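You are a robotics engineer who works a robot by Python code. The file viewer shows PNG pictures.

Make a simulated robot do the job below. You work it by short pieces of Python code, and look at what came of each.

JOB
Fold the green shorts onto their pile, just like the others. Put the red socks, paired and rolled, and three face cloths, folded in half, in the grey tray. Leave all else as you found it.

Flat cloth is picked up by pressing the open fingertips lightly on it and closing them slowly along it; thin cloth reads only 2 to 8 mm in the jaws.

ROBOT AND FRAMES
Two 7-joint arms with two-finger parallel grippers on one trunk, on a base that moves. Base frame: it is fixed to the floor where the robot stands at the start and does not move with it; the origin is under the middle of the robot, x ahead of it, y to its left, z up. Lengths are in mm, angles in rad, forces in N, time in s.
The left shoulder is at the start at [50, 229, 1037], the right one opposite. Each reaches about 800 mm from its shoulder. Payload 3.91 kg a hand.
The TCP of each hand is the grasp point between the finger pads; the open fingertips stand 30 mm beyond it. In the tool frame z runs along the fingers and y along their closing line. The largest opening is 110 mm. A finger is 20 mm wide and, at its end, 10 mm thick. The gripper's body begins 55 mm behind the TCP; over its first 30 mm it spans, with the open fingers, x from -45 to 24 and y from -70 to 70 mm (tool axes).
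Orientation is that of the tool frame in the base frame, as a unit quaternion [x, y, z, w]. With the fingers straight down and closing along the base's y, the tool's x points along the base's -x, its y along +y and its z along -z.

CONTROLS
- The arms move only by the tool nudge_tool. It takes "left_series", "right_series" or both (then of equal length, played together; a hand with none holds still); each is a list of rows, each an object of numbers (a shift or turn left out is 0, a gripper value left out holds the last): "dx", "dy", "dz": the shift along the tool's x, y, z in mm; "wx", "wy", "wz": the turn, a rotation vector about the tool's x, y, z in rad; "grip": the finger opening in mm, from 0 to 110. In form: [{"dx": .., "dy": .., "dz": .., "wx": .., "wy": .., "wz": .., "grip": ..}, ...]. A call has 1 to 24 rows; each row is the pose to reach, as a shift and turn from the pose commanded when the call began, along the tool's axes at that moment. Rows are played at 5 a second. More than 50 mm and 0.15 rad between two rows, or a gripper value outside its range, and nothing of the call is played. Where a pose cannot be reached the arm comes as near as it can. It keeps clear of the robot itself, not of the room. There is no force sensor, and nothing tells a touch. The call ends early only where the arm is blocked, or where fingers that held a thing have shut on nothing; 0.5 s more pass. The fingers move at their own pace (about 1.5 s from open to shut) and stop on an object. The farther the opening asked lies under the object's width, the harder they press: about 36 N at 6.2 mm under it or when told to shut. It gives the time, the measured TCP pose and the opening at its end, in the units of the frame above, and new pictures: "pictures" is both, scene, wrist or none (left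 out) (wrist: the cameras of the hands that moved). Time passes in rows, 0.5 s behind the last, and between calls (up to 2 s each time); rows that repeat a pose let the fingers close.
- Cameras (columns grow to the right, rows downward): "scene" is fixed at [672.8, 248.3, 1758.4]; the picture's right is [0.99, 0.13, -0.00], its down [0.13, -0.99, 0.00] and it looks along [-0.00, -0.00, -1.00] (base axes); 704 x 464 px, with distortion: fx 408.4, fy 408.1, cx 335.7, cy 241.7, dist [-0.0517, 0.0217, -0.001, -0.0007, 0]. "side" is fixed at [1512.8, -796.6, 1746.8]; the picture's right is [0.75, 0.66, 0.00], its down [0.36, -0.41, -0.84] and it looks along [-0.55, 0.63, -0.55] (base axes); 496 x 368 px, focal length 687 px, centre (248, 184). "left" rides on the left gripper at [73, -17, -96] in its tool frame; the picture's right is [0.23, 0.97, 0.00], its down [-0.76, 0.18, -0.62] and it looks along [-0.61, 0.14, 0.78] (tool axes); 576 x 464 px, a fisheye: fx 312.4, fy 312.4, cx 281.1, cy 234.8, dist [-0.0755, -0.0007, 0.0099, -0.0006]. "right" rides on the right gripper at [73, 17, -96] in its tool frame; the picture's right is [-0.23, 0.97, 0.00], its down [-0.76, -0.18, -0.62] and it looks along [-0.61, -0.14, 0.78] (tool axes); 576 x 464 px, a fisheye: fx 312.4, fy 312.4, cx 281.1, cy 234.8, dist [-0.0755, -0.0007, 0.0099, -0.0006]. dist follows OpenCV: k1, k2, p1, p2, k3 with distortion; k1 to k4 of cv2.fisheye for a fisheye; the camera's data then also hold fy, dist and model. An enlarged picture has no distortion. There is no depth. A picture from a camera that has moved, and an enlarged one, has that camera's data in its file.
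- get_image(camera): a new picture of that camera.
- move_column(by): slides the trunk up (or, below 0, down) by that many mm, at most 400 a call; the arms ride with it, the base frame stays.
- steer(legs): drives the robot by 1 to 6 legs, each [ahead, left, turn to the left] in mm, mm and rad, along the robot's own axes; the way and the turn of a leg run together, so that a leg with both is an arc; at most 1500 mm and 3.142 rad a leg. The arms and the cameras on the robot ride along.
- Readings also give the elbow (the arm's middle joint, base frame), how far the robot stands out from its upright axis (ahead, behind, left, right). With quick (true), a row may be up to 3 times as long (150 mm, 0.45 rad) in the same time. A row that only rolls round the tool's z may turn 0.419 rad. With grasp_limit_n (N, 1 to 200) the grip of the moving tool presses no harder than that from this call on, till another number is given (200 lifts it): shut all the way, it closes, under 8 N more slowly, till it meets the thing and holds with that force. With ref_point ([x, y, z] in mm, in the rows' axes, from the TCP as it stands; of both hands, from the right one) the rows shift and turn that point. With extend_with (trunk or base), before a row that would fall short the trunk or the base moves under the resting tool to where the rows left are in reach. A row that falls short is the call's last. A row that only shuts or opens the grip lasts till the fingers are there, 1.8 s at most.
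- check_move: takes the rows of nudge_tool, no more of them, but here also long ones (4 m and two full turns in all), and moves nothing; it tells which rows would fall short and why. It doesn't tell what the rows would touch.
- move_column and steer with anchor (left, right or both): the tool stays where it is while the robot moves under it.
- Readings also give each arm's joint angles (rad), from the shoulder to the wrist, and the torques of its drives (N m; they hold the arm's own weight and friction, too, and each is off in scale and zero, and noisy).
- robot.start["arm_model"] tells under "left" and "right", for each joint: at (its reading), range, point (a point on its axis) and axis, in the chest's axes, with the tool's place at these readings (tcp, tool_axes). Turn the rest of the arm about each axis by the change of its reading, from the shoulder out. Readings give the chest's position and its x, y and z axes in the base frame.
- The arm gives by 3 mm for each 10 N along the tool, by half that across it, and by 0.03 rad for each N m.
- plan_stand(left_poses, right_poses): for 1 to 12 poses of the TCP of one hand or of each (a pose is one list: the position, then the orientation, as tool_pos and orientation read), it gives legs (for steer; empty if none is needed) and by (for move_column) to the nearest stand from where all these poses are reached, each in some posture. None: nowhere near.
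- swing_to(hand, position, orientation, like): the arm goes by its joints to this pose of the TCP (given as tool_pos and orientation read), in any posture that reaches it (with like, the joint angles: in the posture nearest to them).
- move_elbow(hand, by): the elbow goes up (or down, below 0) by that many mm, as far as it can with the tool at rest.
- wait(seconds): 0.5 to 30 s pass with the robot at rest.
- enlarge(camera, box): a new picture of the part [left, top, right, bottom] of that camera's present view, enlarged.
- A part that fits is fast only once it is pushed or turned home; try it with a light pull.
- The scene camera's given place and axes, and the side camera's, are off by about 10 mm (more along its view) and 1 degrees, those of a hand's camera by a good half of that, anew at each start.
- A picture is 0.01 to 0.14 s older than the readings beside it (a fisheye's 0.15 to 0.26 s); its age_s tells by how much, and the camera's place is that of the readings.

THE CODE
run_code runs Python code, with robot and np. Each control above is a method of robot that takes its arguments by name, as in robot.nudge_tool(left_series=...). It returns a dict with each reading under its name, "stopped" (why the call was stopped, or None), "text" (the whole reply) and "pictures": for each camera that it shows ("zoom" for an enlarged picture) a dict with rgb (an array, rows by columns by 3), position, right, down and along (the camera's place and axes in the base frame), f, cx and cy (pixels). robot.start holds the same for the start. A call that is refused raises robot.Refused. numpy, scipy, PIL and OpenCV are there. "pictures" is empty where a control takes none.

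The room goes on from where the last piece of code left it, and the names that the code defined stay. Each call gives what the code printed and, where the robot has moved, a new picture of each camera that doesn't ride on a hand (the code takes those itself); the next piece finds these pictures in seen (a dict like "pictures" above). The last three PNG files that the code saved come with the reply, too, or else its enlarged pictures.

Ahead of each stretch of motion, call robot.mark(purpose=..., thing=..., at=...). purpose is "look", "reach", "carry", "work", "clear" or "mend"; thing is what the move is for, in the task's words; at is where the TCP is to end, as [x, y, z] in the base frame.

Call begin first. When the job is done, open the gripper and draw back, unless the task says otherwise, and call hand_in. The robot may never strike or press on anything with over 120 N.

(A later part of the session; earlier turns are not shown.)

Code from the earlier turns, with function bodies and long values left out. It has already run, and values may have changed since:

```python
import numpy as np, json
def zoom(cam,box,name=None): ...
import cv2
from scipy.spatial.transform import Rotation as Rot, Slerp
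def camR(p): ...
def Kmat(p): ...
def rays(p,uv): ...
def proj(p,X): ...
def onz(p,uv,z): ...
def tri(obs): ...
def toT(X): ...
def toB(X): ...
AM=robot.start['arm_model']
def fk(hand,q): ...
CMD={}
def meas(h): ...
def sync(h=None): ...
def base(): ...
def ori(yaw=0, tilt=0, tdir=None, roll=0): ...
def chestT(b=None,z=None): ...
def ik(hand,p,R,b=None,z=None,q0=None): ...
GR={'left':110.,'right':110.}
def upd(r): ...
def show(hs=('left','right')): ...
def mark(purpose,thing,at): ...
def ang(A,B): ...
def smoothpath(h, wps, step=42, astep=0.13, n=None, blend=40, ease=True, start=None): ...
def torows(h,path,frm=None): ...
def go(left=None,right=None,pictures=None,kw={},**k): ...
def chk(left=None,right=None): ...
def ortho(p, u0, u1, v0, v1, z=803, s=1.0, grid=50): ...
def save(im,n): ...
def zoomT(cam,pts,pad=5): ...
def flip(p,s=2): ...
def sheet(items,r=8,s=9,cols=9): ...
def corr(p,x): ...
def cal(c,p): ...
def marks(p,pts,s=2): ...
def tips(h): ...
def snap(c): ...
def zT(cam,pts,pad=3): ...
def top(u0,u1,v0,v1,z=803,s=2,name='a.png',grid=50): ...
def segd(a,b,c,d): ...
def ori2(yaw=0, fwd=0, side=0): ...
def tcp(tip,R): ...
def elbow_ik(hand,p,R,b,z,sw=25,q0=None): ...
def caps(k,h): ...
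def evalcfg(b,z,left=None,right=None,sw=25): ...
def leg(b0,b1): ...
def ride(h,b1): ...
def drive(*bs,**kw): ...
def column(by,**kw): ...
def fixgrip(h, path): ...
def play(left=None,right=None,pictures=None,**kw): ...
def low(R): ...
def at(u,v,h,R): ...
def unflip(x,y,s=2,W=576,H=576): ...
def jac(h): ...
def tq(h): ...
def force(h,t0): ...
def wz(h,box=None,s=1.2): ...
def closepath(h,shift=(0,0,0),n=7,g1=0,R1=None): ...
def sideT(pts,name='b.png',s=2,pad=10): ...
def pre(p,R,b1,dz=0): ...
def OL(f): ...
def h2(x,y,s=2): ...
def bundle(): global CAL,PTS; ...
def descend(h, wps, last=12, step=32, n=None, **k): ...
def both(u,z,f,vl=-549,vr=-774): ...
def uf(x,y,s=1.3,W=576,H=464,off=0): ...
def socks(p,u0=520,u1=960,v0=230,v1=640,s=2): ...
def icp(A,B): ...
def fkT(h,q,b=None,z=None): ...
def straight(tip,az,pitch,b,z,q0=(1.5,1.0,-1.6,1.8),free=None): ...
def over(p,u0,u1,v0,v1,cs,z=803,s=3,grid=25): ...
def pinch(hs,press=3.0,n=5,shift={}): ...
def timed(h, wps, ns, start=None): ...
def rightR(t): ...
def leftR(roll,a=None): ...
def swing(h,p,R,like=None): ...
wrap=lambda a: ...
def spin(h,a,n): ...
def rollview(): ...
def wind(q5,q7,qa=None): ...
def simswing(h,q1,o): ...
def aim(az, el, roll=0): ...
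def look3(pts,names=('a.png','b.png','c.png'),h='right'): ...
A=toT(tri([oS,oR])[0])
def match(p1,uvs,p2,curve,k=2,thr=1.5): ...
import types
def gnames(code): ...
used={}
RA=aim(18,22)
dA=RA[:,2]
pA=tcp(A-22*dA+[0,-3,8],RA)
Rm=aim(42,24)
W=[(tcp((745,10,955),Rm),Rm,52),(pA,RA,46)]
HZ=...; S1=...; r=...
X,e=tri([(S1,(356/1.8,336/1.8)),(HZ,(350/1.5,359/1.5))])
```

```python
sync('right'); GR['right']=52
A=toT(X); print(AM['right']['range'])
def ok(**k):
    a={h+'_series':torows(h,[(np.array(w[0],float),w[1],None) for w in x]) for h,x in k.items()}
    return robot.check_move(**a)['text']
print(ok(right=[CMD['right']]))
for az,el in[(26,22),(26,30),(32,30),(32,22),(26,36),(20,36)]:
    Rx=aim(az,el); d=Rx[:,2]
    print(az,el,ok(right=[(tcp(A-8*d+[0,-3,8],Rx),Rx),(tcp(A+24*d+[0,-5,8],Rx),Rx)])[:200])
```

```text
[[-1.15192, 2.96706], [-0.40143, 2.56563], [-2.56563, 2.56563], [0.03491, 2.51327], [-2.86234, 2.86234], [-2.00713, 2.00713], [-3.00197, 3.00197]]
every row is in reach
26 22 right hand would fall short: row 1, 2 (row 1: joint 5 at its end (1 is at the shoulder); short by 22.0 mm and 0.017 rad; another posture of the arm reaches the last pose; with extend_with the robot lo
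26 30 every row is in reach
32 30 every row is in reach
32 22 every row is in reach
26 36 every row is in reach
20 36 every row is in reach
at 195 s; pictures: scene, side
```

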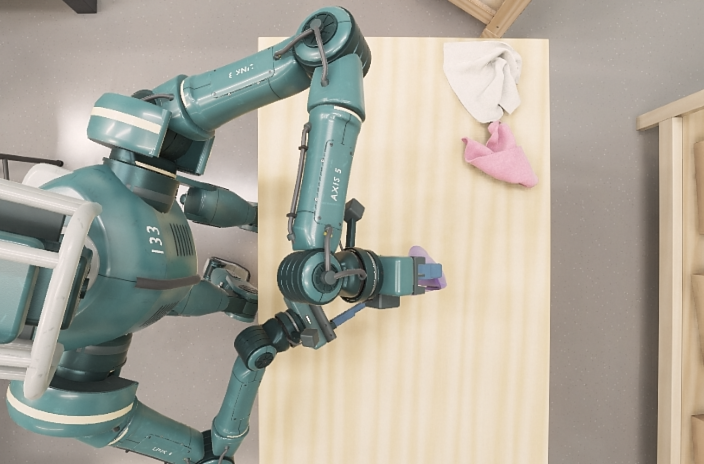

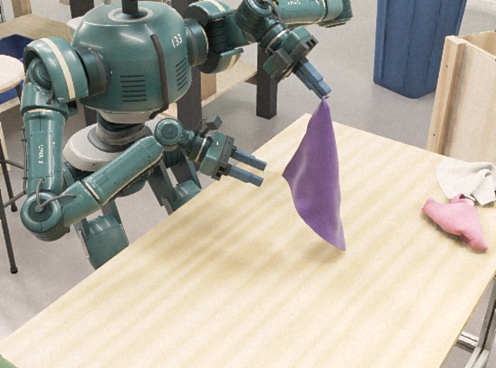

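```python
RA=aim(27,32); d=RA[:,2]; c=A+9*RA[:,0]+4*RA[:,1]
W=[(tcp(c-10*d,RA),RA,48),(tcp(c+24*d,RA),RA,46)]
mark('reach','purple face cloth',W[-1][0])
r=go(right=W,step=22,blend=12); print(r['stopped'],'out of reach' in r['text']); show(['right'])
def hz(h,name,s=1.5,xs=(-30,30),ys=(-45,45),zs=(0,60)):
    p,Rx=meas(h); P=zT(h,[p+Rx@np.array([x,y,z]) for x in xs for y in ys for z in zs]); save(cv2.resize(P['rgb'],None,fx=s,fy=s,interpolation=cv2.INTER_CUBIC),name); return P
def sz(c,r,name,s=1.8,cam='side'):
    r=np.ones(3)*r; P=zT(cam,[np.array(c)+r*[x,y,z] for x in(-1,1) for y in(-1,1) for z in(-1,1)]); save(cv2.resize(P['rgb'],None,fx=s,fy=s,interpolation=cv2.INTER_CUBIC),name); return P
HZ=hz('right','a.png'); S1=sz(A,50,'b.png')
```

```text
None False
right [769.3 101.4 961.5] cmd [769.6 101.2 961.9] z [ 0.76  0.39 -0.53] y [ 0.45 -0.89 -0.  ] gap 46.2 q [0.979, 0.288, -1.161, 1.983, -2.684, 1.173, 0.717] elb [ 504. -225.  955.]
base [300.088 149.078  -0.297] chest z 1117.6 t 196.9
at 197 s; pictures: scene, side, a.png, b.png
```

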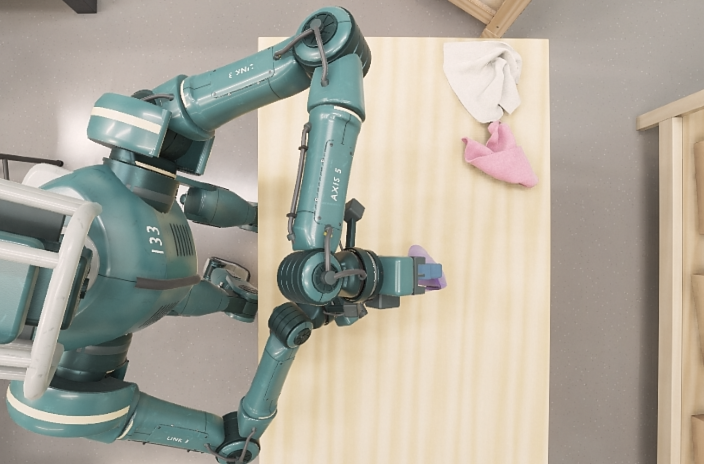

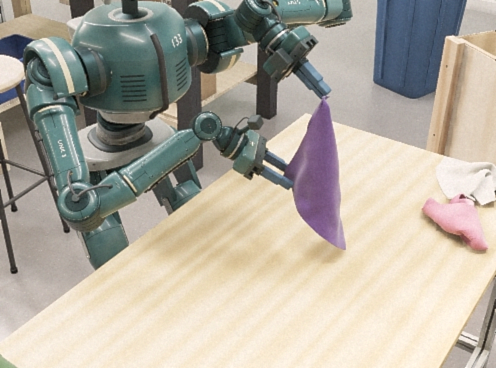

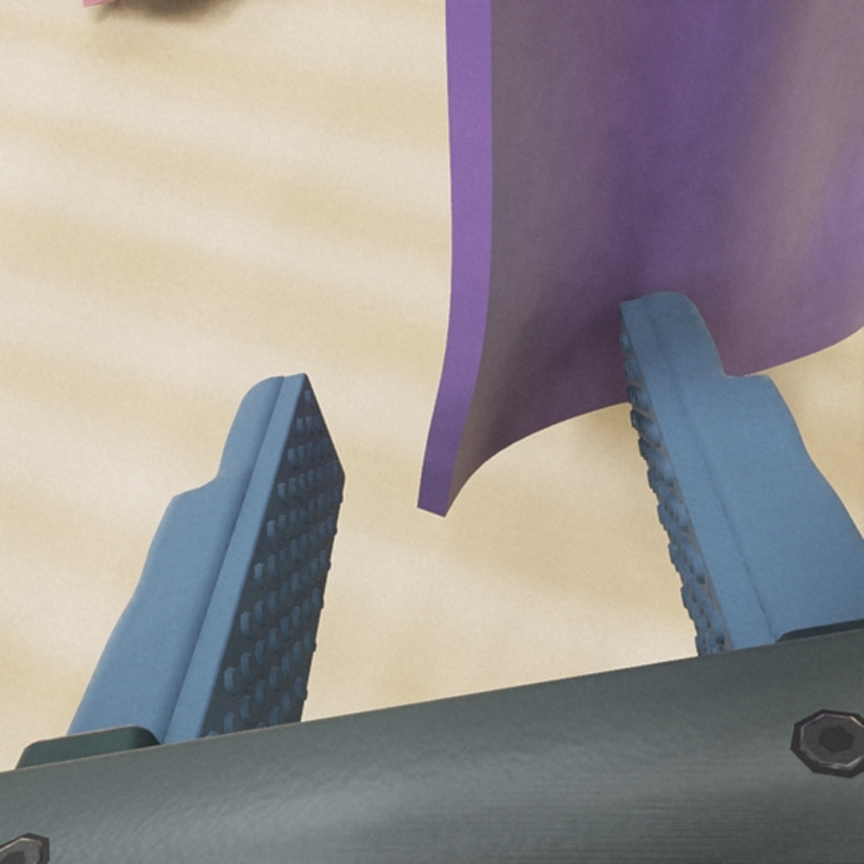

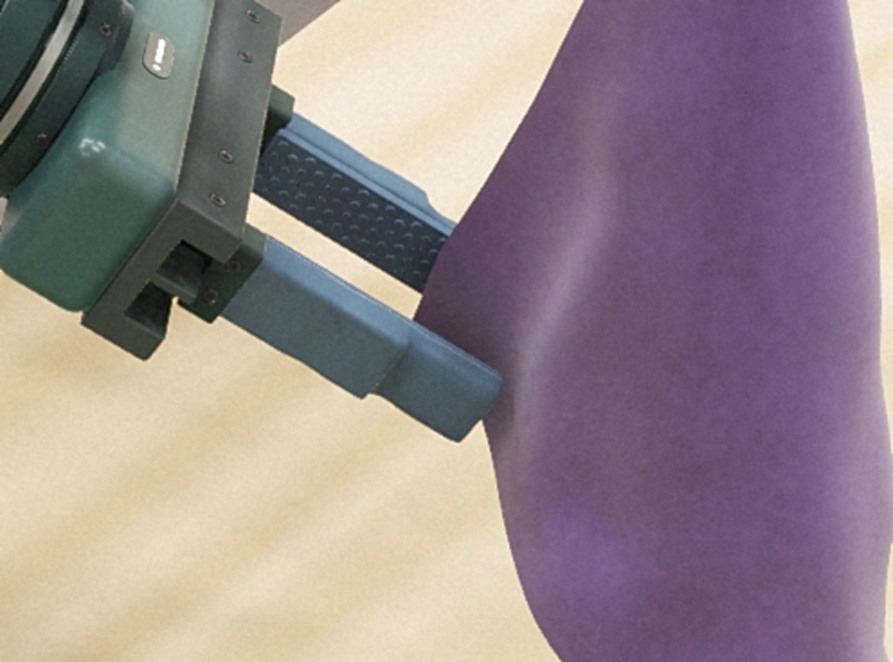

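```python
p,Rx=CMD['right']
r=play(right=[(p+Rx@[0,1,1],Rx,30),(p+Rx@[0,2,2],Rx,14),(p+Rx@[0,2,2],Rx,0),(p+Rx@[0,2,2],Rx,None)]); print(r['stopped']); show(['right'])
HZ=hz('right','a.png'); S1=sz(A,50,'b.png')
def tipof(x): return x[0]+30*x[1][:,2]
def spread(Lf,Rf,n,rmid,r_end=None):
    # both hands to their final poses; the right tip swings about the left one
    l0,r0=tipof(CMD['left']),tipof(CMD['right']); l1,r1=tipof(Lf),tipof(Rf)
    a,b=r0-l0,r1-l1; na,nb=np.linalg.norm(a),np.linalg.norm(b); om=np.arccos(a@b/na/nb)
    sl=Slerp([0,1],Rot.from_matrix([CMD['left'][1],Lf[1]])); sr=Slerp([0,1],Rot.from_matrix([CMD['right'][1],Rf[1]]))
    w=np.ones(n); w[[0,-1]]=.4; w[[1,-2]]=.8; ts=np.clip(np.cumsum(w)/w.sum(),0,1); L=[];Rr=[]
    for t in ts:
        dirn=(np.sin((1-t)*om)*a/na+np.sin(t*om)*b/nb)/np.sin(om); rad=na+(nb-na)*t-rmid*np.sin(np.pi*t)
        l=l0+(l1-l0)*t; Rl=sl(t).as_matrix(); Rq=sr(t).as_matrix()
        L.append((tcp(l,Rl),Rl,None)); Rr.append((tcp(l+dirn*rad,Rq),Rq,None))
    return L,Rr
print(np.linalg.norm(tipof(CMD['left'])-tipof(CMD['right'])))
```

```text
None
right [771.3 100.1 960.9] cmd [772.1 100.2 960.9] z [ 0.76  0.39 -0.53] y [ 0.45 -0.89 -0.  ] gap 4.2 q [0.979, 0.29, -1.159, 1.976, -2.681, 1.164, 0.712] elb [ 504. -225.  956.]
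base [300.088 149.078  -0.297] chest z 1117.6 t 203.1
227.58733827189533
at 203 s; pictures: scene, side, a.png, b.png
```

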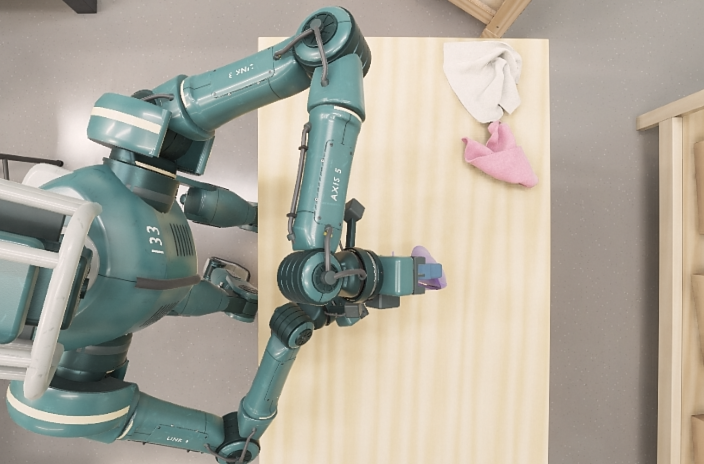

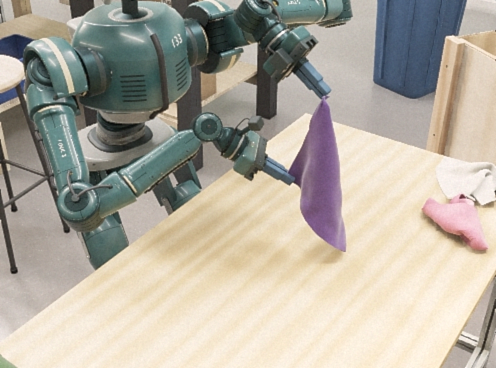

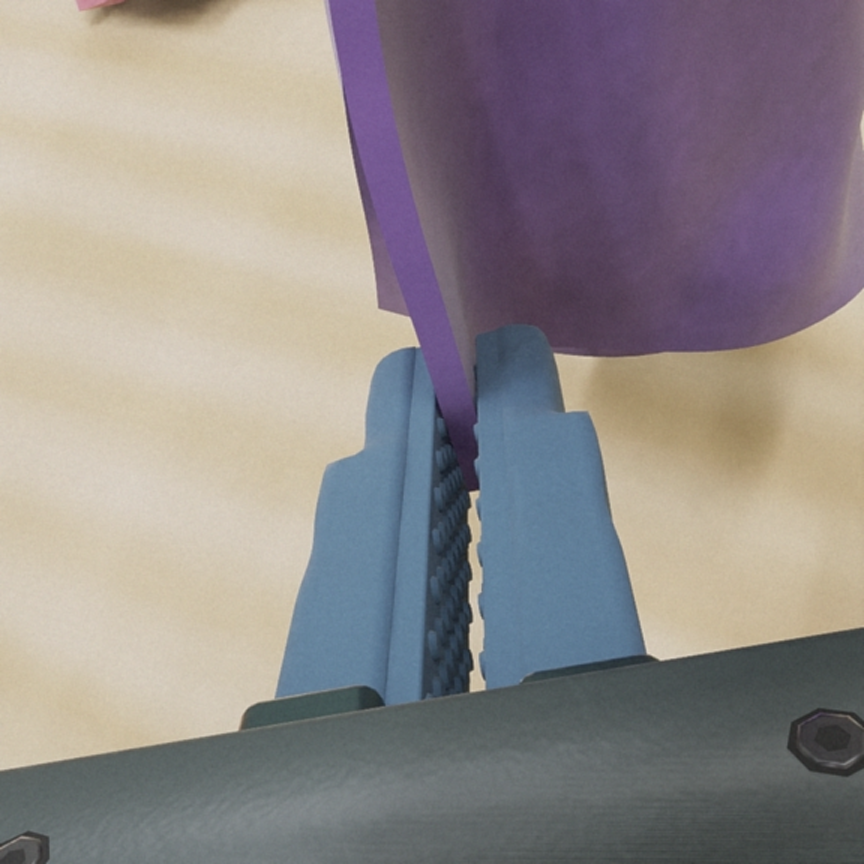

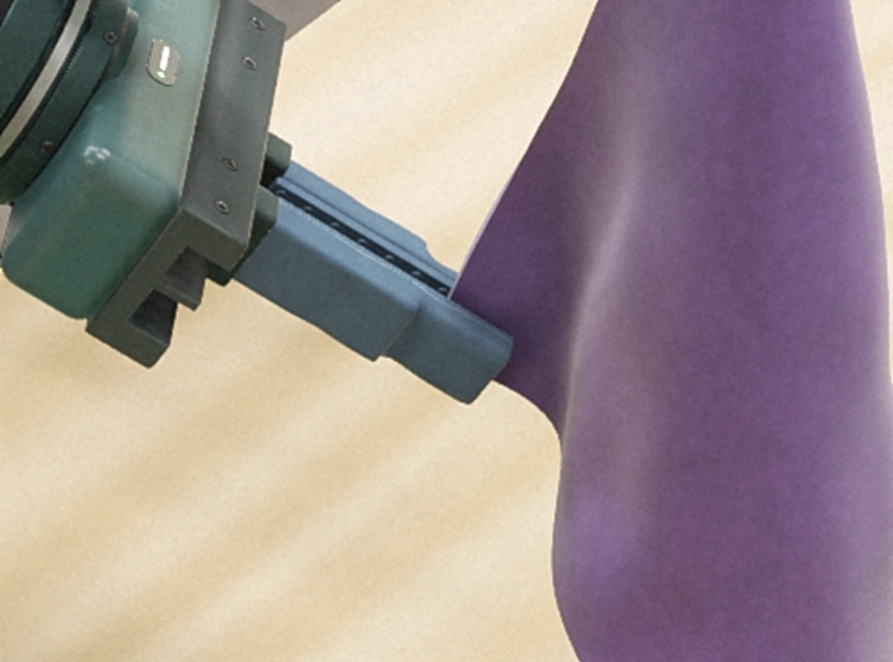

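```python
bT=np.array([305,-585,0.])
def both(u,z,f,vl=-470,vr=-698,side=0):
    Rl=ori2(-90,f,-side); Rq=ori2(-90,f,side); return (tcp((u,vl,z),Rl),Rl),(tcp((u,vr,z),Rq),Rq)
for u,z,f in[(900,1135,40),(900,1060,35),(1000,1000,40),(1060,935,42),(1080,935,48),(1000,880,38),(930,820,25),(920,820,15)]:
    l,q=both(u,z,f); print(u,z,f,end=' '); evalcfg(bT,1118,left=l,right=q)
l,q=both(895,1140,42); Lf=pre(*l,bT); Rf=pre(*q,bT); print(tipof(Lf),tipof(Rf))
PL,PR=spread(Lf,Rf,14,14)
print(max(ang(PR[i][1],PR[i+1][1]) for i in range(13)),max(np.linalg.norm(PR[i][0]-PR[i+1][0]) for i in range(13)))
print(ok(left=PL,right=PR))
for i in(2,5,8,11,13): evalcfg(base(),1118,left=PL[i][:2],right=PR[i][:2])
```

```text
900 1135 40 [ 305. -585.    0.] 1118 l: L459 e0 body233 q[ 2.3  0.5 -1.9  1.6  1.6 -1.2 -0.5] r: L459 e0 body232 q[ 2.3  0.5 -1.9  1.6 -1.6  1.2 -0.5] arms 76
900 1060 35 [ 305. -585.    0.] 1118 l: L451 e0 body231 q[ 2.1  0.5 -2.   1.6  1.5 -1.2 -0.4] r: L451 e0 body230 q[ 2.1  0.5 -2.   1.6 -1.6  1.2 -0.4] arms 76
1000 1000 40 [ 305. -585.    0.] 1118 l: L519 e0 body233 q[ 1.9  0.3 -2.   1.2  1.4 -1.  -0.5] r: L519 e0 body232 q[ 1.9  0.3 -2.   1.2 -1.8  1.  -0.5] arms 76
1060 935 42 [ 305. -585.    0.] 1118 l: L570 e0 body212 q[ 1.7  0.2 -2.   0.9  1.4 -0.8 -0.7] r: L570 e0 body211 q[ 1.7  0.2 -2.   0.9 -1.7  0.8 -0.7] arms 76
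1080 935 48 [ 305. -585.    0.] 1118 l: L574 e0 body209 q[ 1.7  0.2 -2.   0.8  1.3 -0.7 -0.6] r: L574 e0 body208 q[ 1.7  0.2 -2.   0.8 -1.9  0.7 -0.6] arms 76
1000 880 38 [ 305. -585.    0.] 1118 l: L526 e0 body230 q[ 1.7  0.3 -2.   1.2  1.2 -0.8 -0.4] r: L527 e0 body230 q[ 1.7  0.3 -2.   1.2 -1.9  0.8 -0.4] arms 76
930 820 25 [ 305. -585.    0.] 1118 l: L505 e0 body236 q[ 1.7  0.4 -2.1  1.3  1.4 -0.9 -0.4] r: L505 e0 body235 q[ 1.7  0.3 -2.1  1.3 -1.8  0.9 -0.4] arms 76
920 820 15 [ 305. -585.    0.] 1118 l: L528 e0 body230 q[ 1.7  0.3 -2.1  1.2  1.6 -1.  -0.7] r: L528 e0 body229 q[ 1.7  0.3 -2.1  1.2 -1.5  1.  -0.7] arms 76
[ 897.923   86.483 1140.   ] [ 831.237 -131.546 1140.   ]
0.0984251388688355 27.091904968449917
every row is in reach
[300.088 149.078  -0.297] 1118 l: L391 e0 body179 q[ 2.3  0.5 -1.8  1.9  1.3 -1.5 -0. ] r: L360 e0 body127 q[ 1.9  0.4 -2.   2.  -2.4  0.7  1.2] arms 72
[300.088 149.078  -0.297] 1118 l: L406 e0 body198 q[ 2.3  0.5 -1.9  1.8  1.3 -1.4 -0.1] r: L367 e0 body159 q[ 2.1  0.5 -2.   2.  -2.   0.8  0.6] arms 76
[300.088 149.078  -0.297] 1118 l: L423 e0 body213 q[ 2.3  0.5 -1.9  1.7  1.4 -1.3 -0.2] r: L392 e0 body195 q[ 2.2  0.6 -2.   1.9 -1.7  0.9  0.1] arms 75
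[300.088 149.078  -0.297] 1118 l: L441 e0 body225 q[ 2.3  0.5 -1.9  1.7  1.5 -1.2 -0.4] r: L431 e0 body223 q[ 2.2  0.5 -1.9  1.7 -1.6  1.1 -0.3] arms 76
[300.088 149.078  -0.297] 1118 l: L449 e0 body229 q[ 2.3  0.5 -1.9  1.6  1.5 -1.2 -0.4] r: L450 e0 body229 q[ 2.3  0.5 -1.9  1.6 -1.6  1.2 -0.4] arms 76
at 203 s; pictures: scene, side
```

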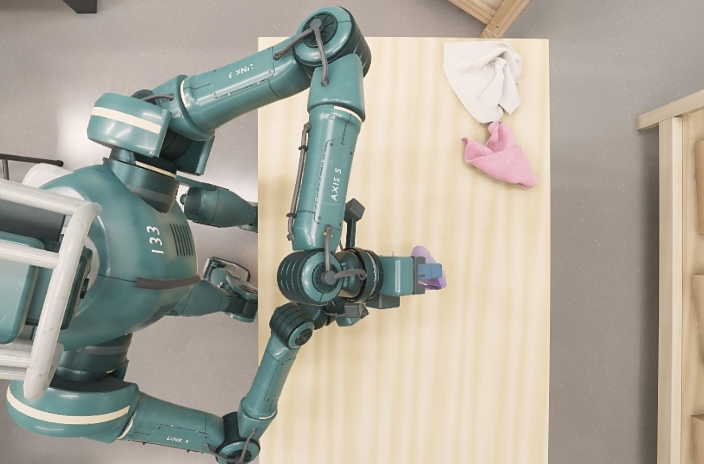

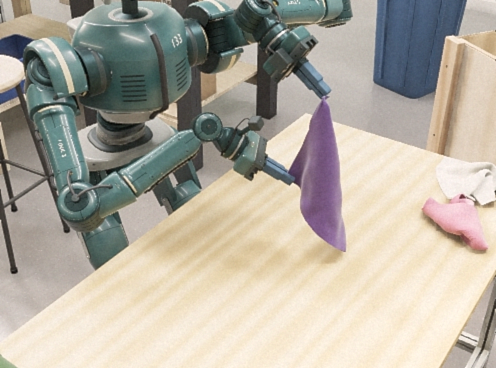

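```python
mark('work','purple face cloth',Rf[0])
r=play(left=PL,right=PR); print(r['stopped'],'out of reach' in r['text']); show()
c=(tipof(Lf)+tipof(Rf))/2-[0,0,120]
S1=sz(c,[70,150,160],'a.png'); 
HR=snap('right'); save(cv2.resize(HR['rgb'],None,fx=1.5,fy=1.5,interpolation=cv2.INTER_CUBIC),'b.png')
HL=snap('left'); save(cv2.resize(HL['rgb'],None,fx=1.5,fy=1.5,interpolation=cv2.INTER_CUBIC),'c.png')
```

```text
None False
left [ 878.5   93.  1162.6] cmd [ 878.7   92.4 1162.3] z [ 0.64 -0.2  -0.74] y [ 0.71 -0.22  0.67] gap 1.8 q [1.881, 0.529, -1.393, 1.62, 1.208, -1.538, -0.51] elb [ 706.  411. 1206.]
right [ 812.9 -125.8 1162.5] cmd [ 812.  -125.7 1162.3] z [ 0.64 -0.19 -0.75] y [ 0.71 -0.22  0.67] gap 2.5 q [1.738, 0.487, -1.194, 1.609, -2.059, 1.667, -0.565] elb [ 509. -287. 1172.]
base [300.088 149.078  -0.297] chest z 1117.6 t 206.5
at 208 s; pictures: scene, side, a.png, b.png, c.png
```

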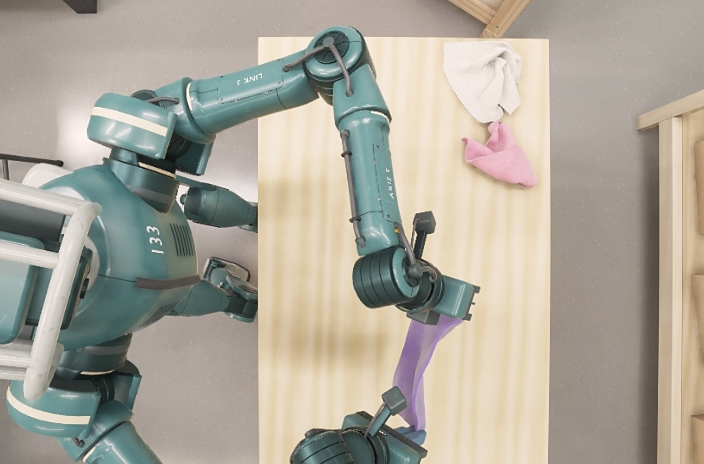

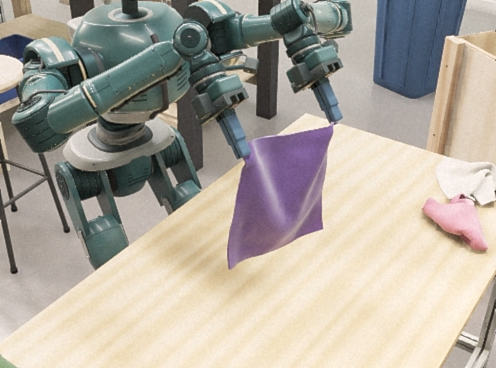

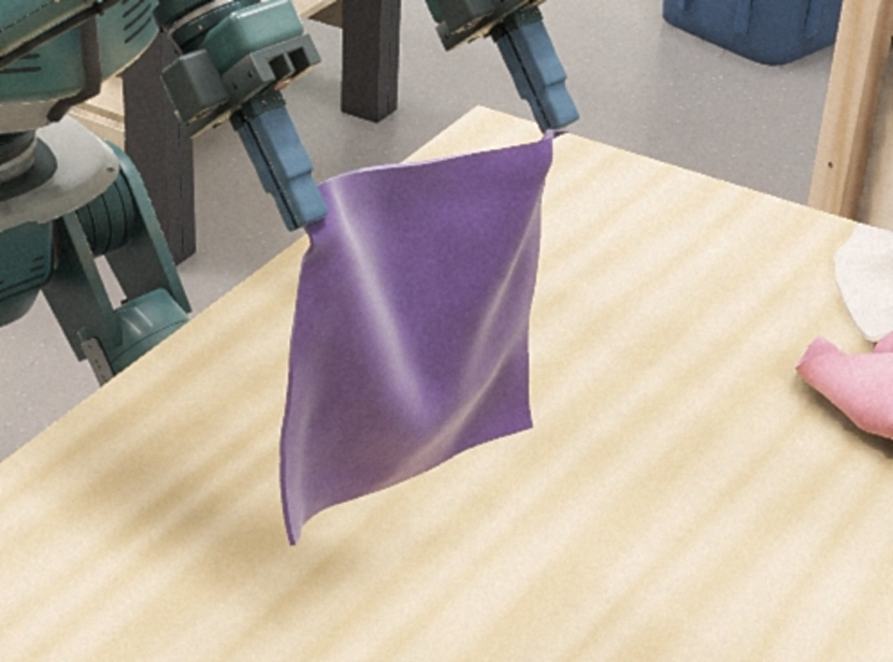

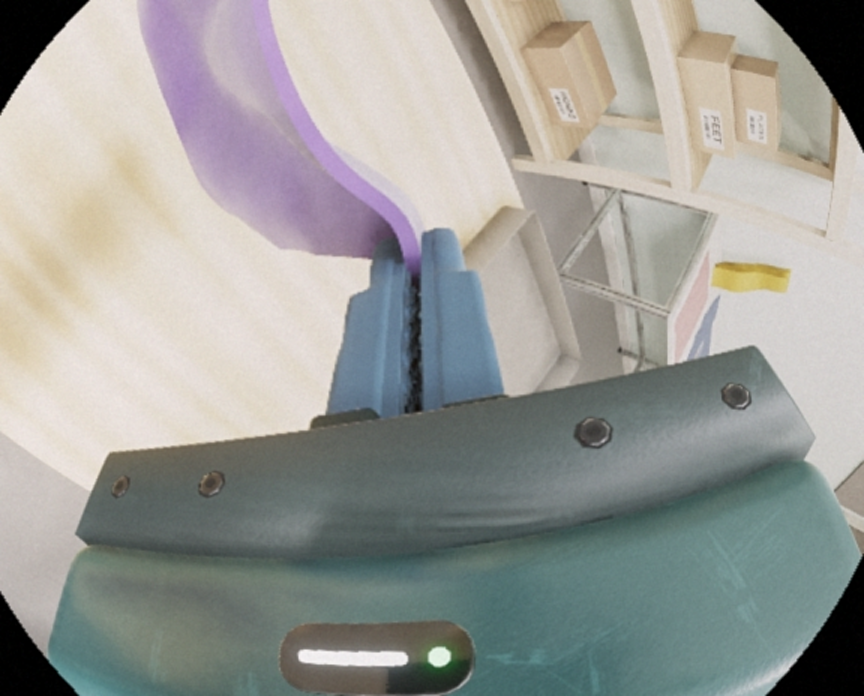

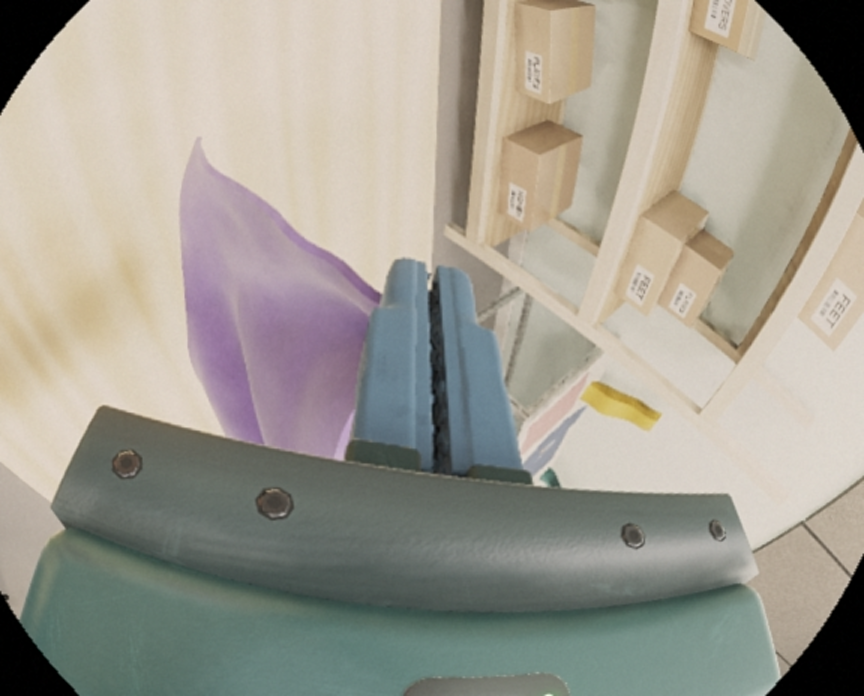

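```python
X,e=tri([(S1,(532/1.8,428/1.8)),(HL,(198/1.5,137/1.5))]); BL=toT(X); print(BL,e)
tl,tr=tipof(meas('left')),tipof(meas('right')); print(tl,tr)
for z in(880,890,900,910): 
    q=toT(onz(S1,(292/1.8,546/1.8),z))[0]; print(z,q.round(0),np.linalg.norm(q-BL).round(0),np.linalg.norm(q-tr).round(0),proj(HR,toB([q]))*1.5)
T1=sz(c+[0,0,100],[60,150,30],'a.png',s=1.3,cam='scene')
S1=sz(c+[0,0,100],[40,140,40],'b.png',s=2)
S2=sz(tl,30,'c.png',s=1.5)
```

```text
[901.691  68.477 882.77 ] [0.0, 0.0]
[ 897.752   86.964 1140.384] [ 832.084 -131.514 1140.145]
880 [ 827. -144.  880.] 225.0 260.0 [[206.832 214.438]]
890 [ 834. -153.  890.] 232.0 251.0 [[223.215 217.657]]
900 [ 841. -163.  900.] 240.0 242.0 [[240.228 221.113]]
910 [ 847. -172.  910.] 248.0 234.0 [[257.842 224.811]]
at 209 s; pictures: a.png, b.png, c.png
```

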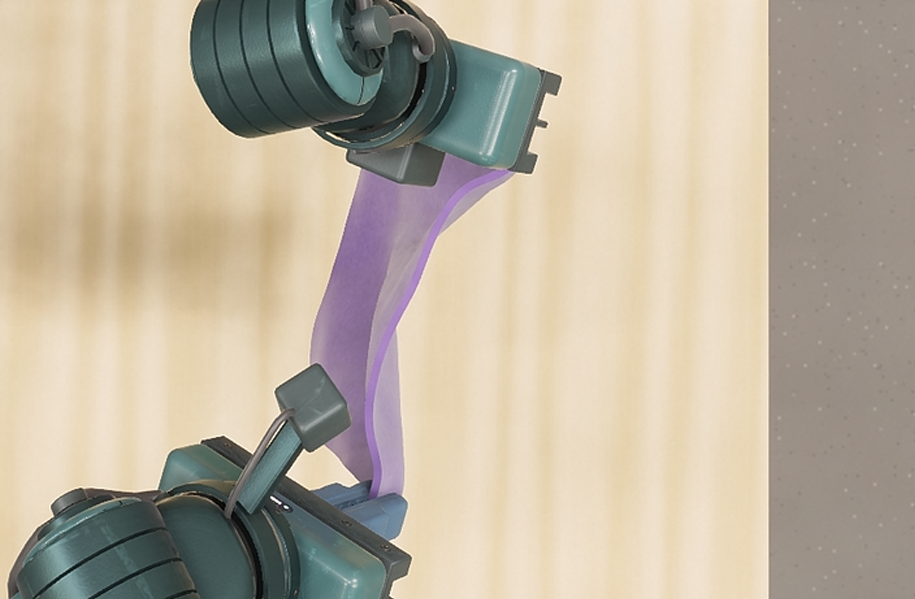

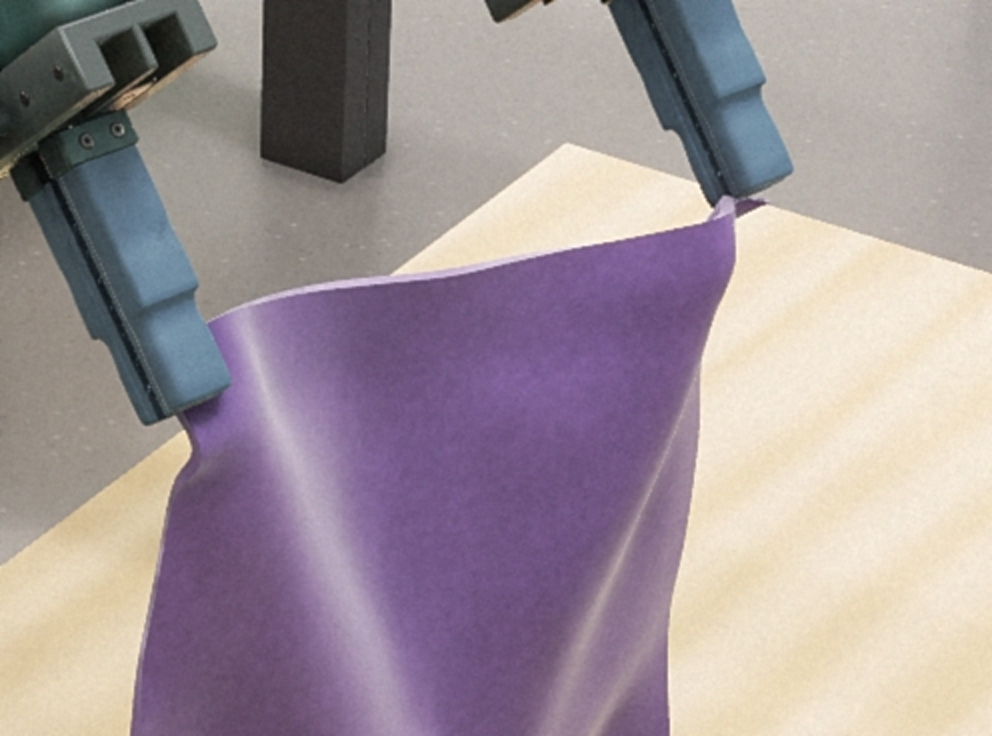

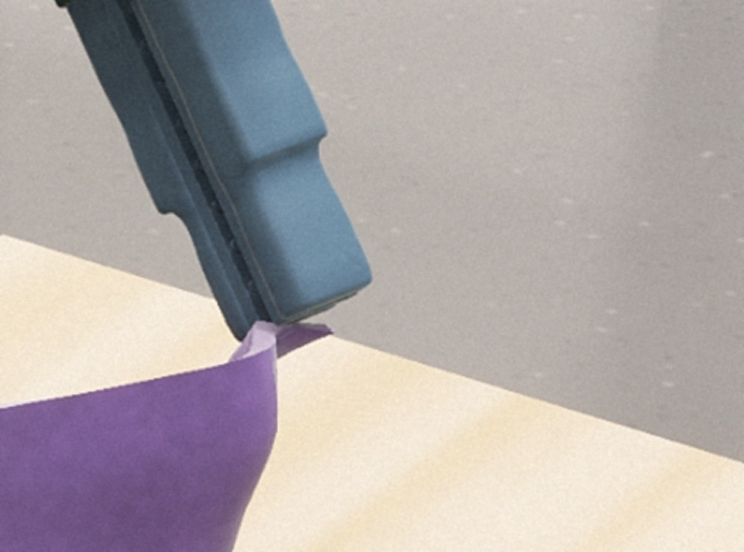

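```python
mark('carry','purple face cloth',q0:=both(895,1140,42)[0][0])
r=drive(bT); print(r['stopped']); show()
HR=snap('right'); save(cv2.resize(HR['rgb'],None,fx=1.7,fy=1.7,interpolation=cv2.INTER_CUBIC),'b.png')
HL=snap('left'); save(cv2.resize(HL['rgb'],None,fx=1.7,fy=1.7,interpolation=cv2.INTER_CUBIC),'a.png')
```

```text
None
left [ 878.3 -460.5 1162.4] cmd [ 878.3 -460.5 1162.4] z [ 0.67 -0.   -0.74] y [0.74 0.   0.67] gap 1.5 q [1.881, 0.529, -1.393, 1.62, 1.208, -1.538, -0.511] elb [ 619. -208. 1206.]
right [ 880.7 -689.1 1162.3] cmd [ 880.7 -689.1 1162.3] z [ 0.67  0.   -0.74] y [0.74 0.01 0.67] gap 2.5 q [1.74, 0.485, -1.197, 1.611, -2.063, 1.67, -0.565] elb [ 638. -933. 1172.]
base [ 307.76  -576.246    0.005] chest z 1117.4 t 215.2
at 216 s; pictures: scene, side, b.png, a.png
```

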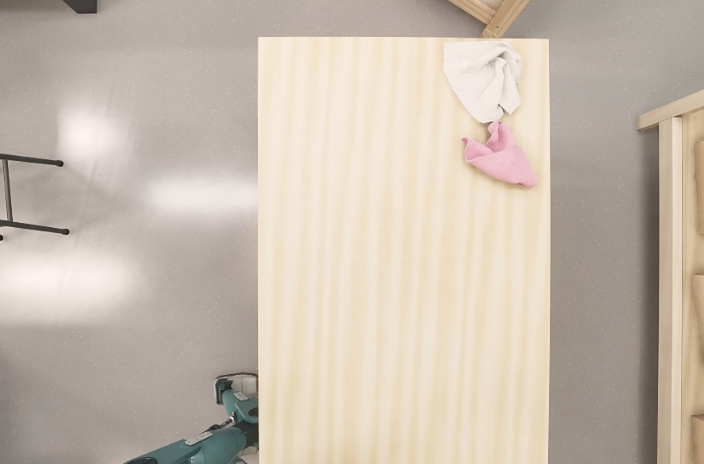

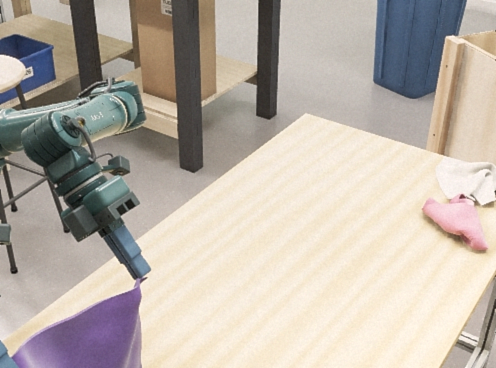

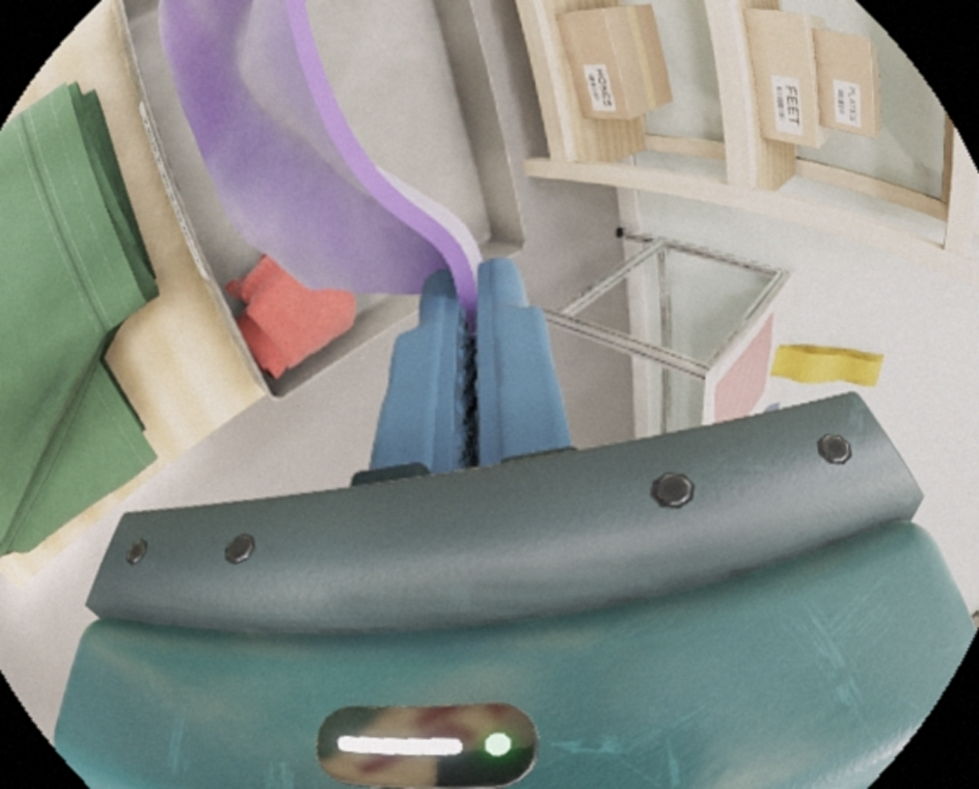

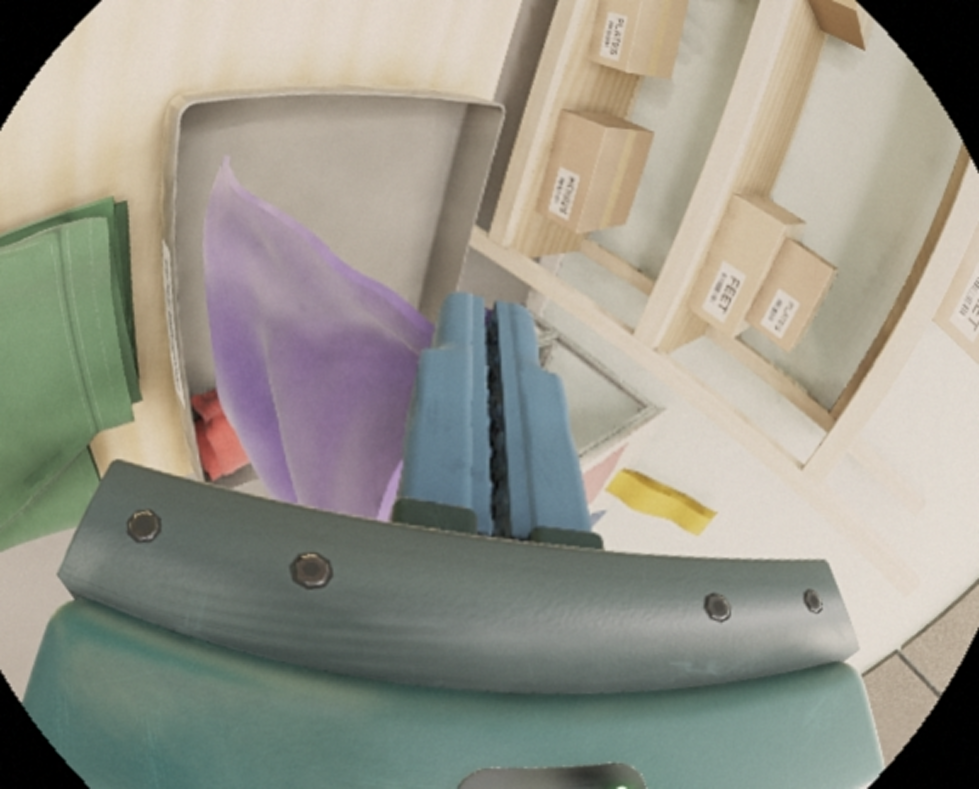

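```python
HLz=zT('left',[(u,v,z) for u in(860,1190) for v in(-420,-700) for z in(803,860)])
HRz=zT('right',[(u,v,z) for u in(860,1190) for v in(-620,-860) for z in(803,860)])
save(np.hstack([ortho(HLz,840,1200,-760,-400,860,1.5),ortho(HLz,840,1200,-760,-400,803,1.5)]),'a.png')
save(np.hstack([ortho(HRz,840,1200,-880,-580,860,1.5),ortho(HRz,840,1200,-880,-580,825,1.5)]),'b.png')
print(toT(onz(HL,(226/1.7,156/1.7),883)))
```

```text
[[ 908.685 -476.967  883.   ]]
at 217 s; pictures: a.png, b.png
```

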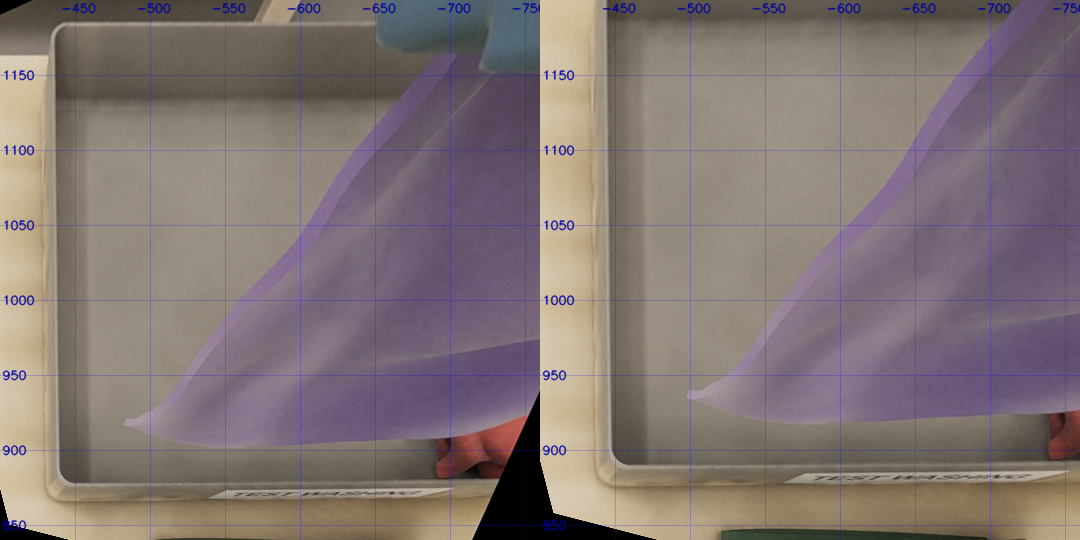

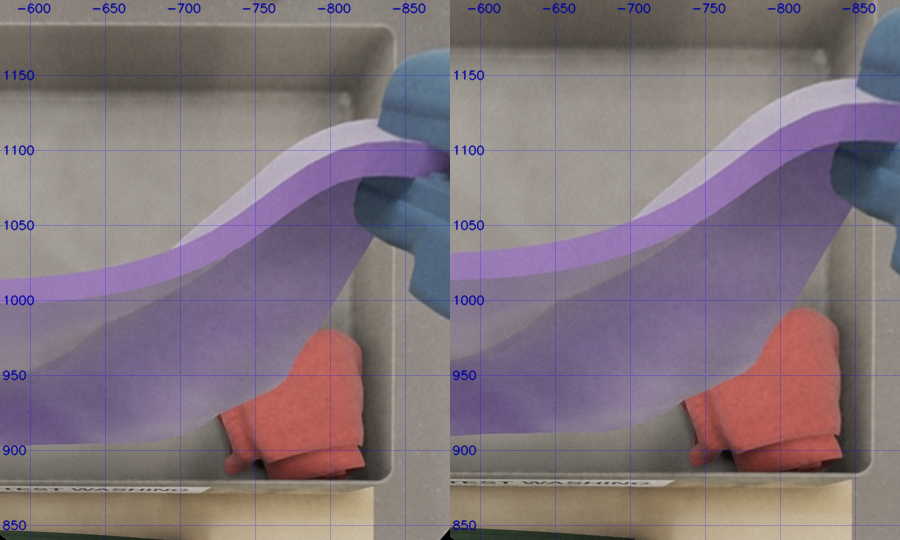

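```python
def pair(uL,zL,uR,zR,f,vl,vr):
    Rx=ori2(-90,f,0); return (tcp((uL,vl,zL),Rx),Rx),(tcp((uR,vr,zR),Rx),Rx)
vl,vr=-466,-700
K=[(910,1072,905,1053,40),(957,1036,953,1017,40),(1012,1000,1008,981,42),(1088,940,1086,921,48),(1045,914,1050,896,41),(992,878,1005,866,31)]
WW=[pair(*k,vl,vr) for k in K]; ns=[4,3,3,5,3,4]
PL=timed('left',[w[0] for w in WW],ns); PR=timed('right',[w[1] for w in WW],ns)
print([round(np.linalg.norm(tipof(a)-tipof(b))) for a,b in zip(PL,PR)])
t=ok(left=PL,right=PR); print(t)
if 'every row' in t:
    mark('work','purple face cloth',WW[-1][0][0])
    r=play(left=PL,right=PR); print(r['stopped'],'out of reach' in r['text']); show()
    HR=snap('right'); save(cv2.resize(HR['rgb'],None,fx=1.7,fy=1.7,interpolation=cv2.INTER_CUBIC),'b.png')
    HL=snap('left'); save(cv2.resize(HL['rgb'],None,fx=1.7,fy=1.7,interpolation=cv2.INTER_CUBIC),'a.png')
```

```text
[231, 233, 234, 235, 235, 235, 235, 235, 235, 235, 235, 235, 235, 235, 235, 235, 235, 235, 235, 235, 235, 235]
every row is in reach
None False
left [ 975.7 -465.5  903.9] cmd [ 976.5 -466.   903.7] z [ 0.52 -0.   -0.86] y [ 0.86 -0.    0.52] gap 1.5 q [1.47, 0.33, -1.559, 1.134, 1.073, -1.145, -0.672] elb [ 654. -265. 1086.]
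right [ 989.1 -699.7  891.8] cmd [ 989.5 -700.   891.7] z [ 0.52  0.   -0.86] y [0.86 0.   0.52] gap 2.5 q [1.356, 0.325, -1.372, 1.066, -2.19, 1.187, -0.775] elb [ 654. -885. 1056.]
base [ 307.696 -575.936    0.005] chest z 1115.8 t 221.5
at 222 s; pictures: scene, side, b.png, a.png
```

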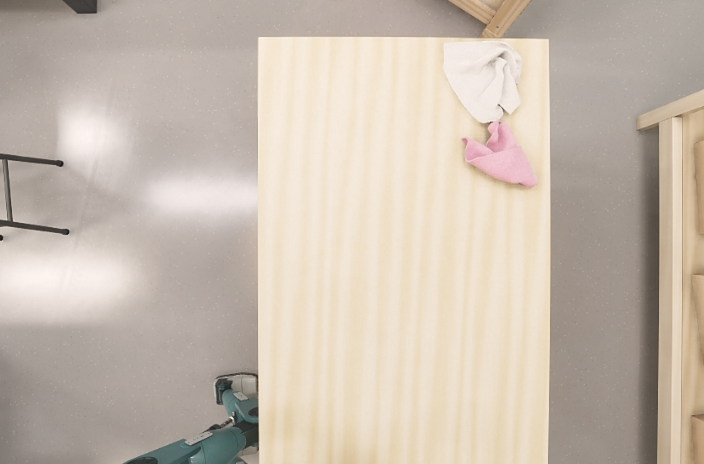

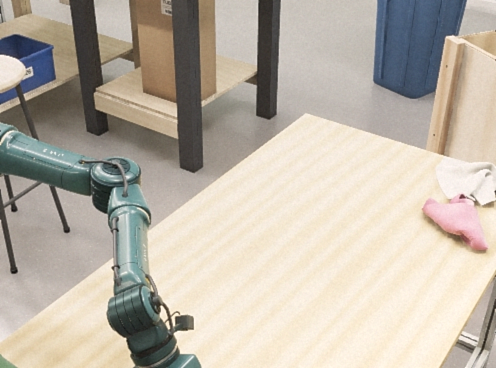

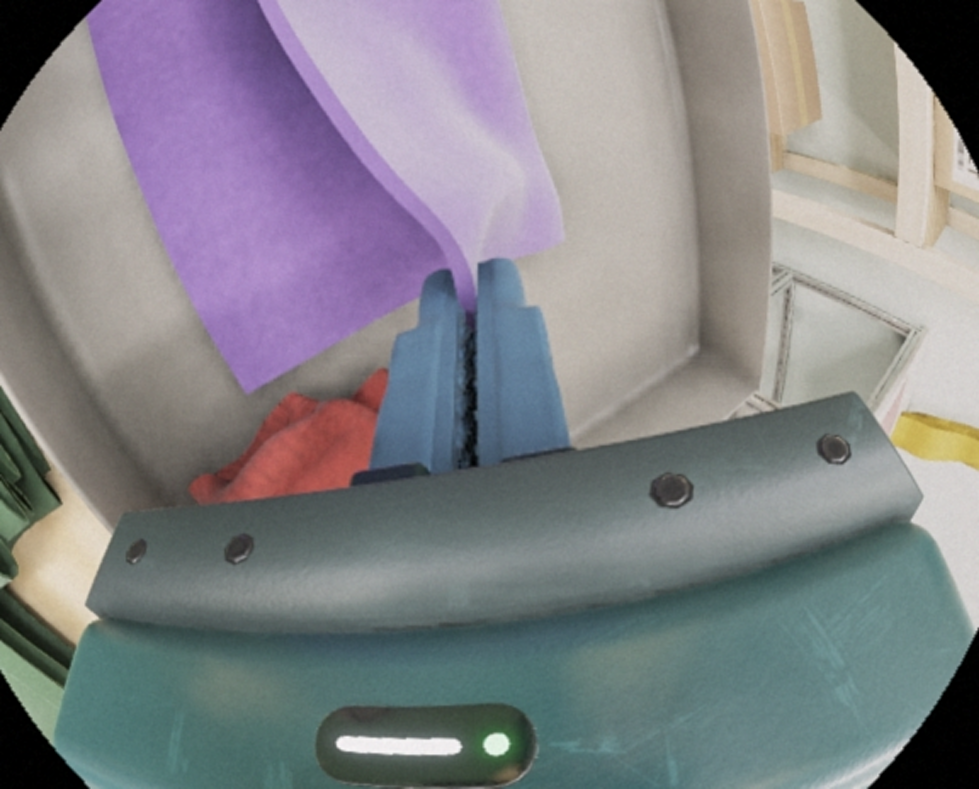

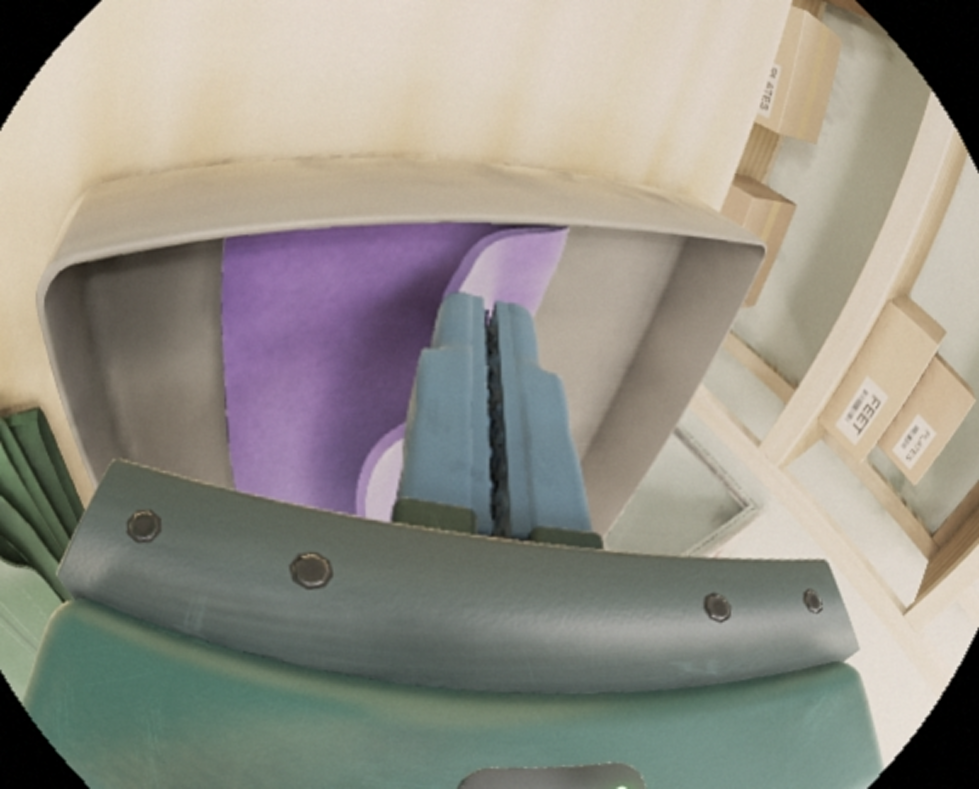

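```python
def pz(P,pts,z,s=1.7): 
    for q in pts: print(q,z,toT(onz(P,(q[0]/s,q[1]/s),z))[0].round(0))
pz(HR,[(247,394),(160,230),(90,35),(420,298)],806); pz(HR,[(565,240),(500,5)],812)
pz(HL,[(222,240),(226,400),(236,485)],808); pz(HL,[(568,230),(540,305)],815); pz(HL,[(222,238),(450,221)],860)
```

```text
(247, 394) 806 [ 933. -724.  806.]
(160, 230) 806 [ 931. -654.  806.]
(90, 35) 806 [ 930. -576.  806.]
(420, 298) 806 [1009. -723.  806.]
(565, 240) 812 [1077. -723.  812.]
(500, 5) 812 [1070. -616.  812.]
(222, 240) 808 [ 932. -465.  808.]
(226, 400) 808 [ 932. -535.  808.]
(236, 485) 808 [ 932. -587.  808.]
(568, 230) 815 [1077. -462.  815.]
(540, 305) 815 [1075. -502.  815.]
(222, 238) 860 [ 926. -443.  860.]
(450, 221) 860 [ 986. -441.  860.]
at 222 s; pictures: none, as the robot has not moved
```

```python
WW=[pair(950,850,968,841,26,-466,-708),pair(932,818,949,815,22,-466,-712)]; ns=[4,4]
PL=timed('left',[w[0] for w in WW],ns); PR=timed('right',[w[1] for w in WW],ns)
mark('work','purple face cloth',WW[-1][0][0])
r=play(left=PL,right=PR); print(r['stopped'],'out of reach' in r['text']); show()
def hands(s=1.7):
    global HL,HR
    HL=snap('left'); save(cv2.resize(HL['rgb'],None,fx=s,fy=s,interpolation=cv2.INTER_CUBIC),'a.png')
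    HR=snap('right'); save(cv2.resize(HR['rgb'],None,fx=s,fy=s,interpolation=cv2.INTER_CUBIC),'b.png')
hands()
```

```text
None False
left [ 919.5 -465.4  846.3] cmd [ 920.8 -466.   845.8] z [ 0.37 -0.   -0.93] y [0.93 0.   0.37] gap 1.5 q [1.381, 0.389, -1.567, 1.271, 1.115, -1.218, -0.616] elb [ 644. -247. 1060.]
right [ 937.8 -711.2  843.6] cmd [ 937.8 -712.   842.8] z [ 0.37  0.   -0.93] y [0.93 0.   0.37] gap 2.5 q [1.279, 0.408, -1.388, 1.206, -2.122, 1.269, -0.74] elb [ 641. -909. 1035.]
base [ 307.696 -575.936    0.005] chest z 1115.8 t 224.0
at 224 s; pictures: scene, side, a.png, b.png
```

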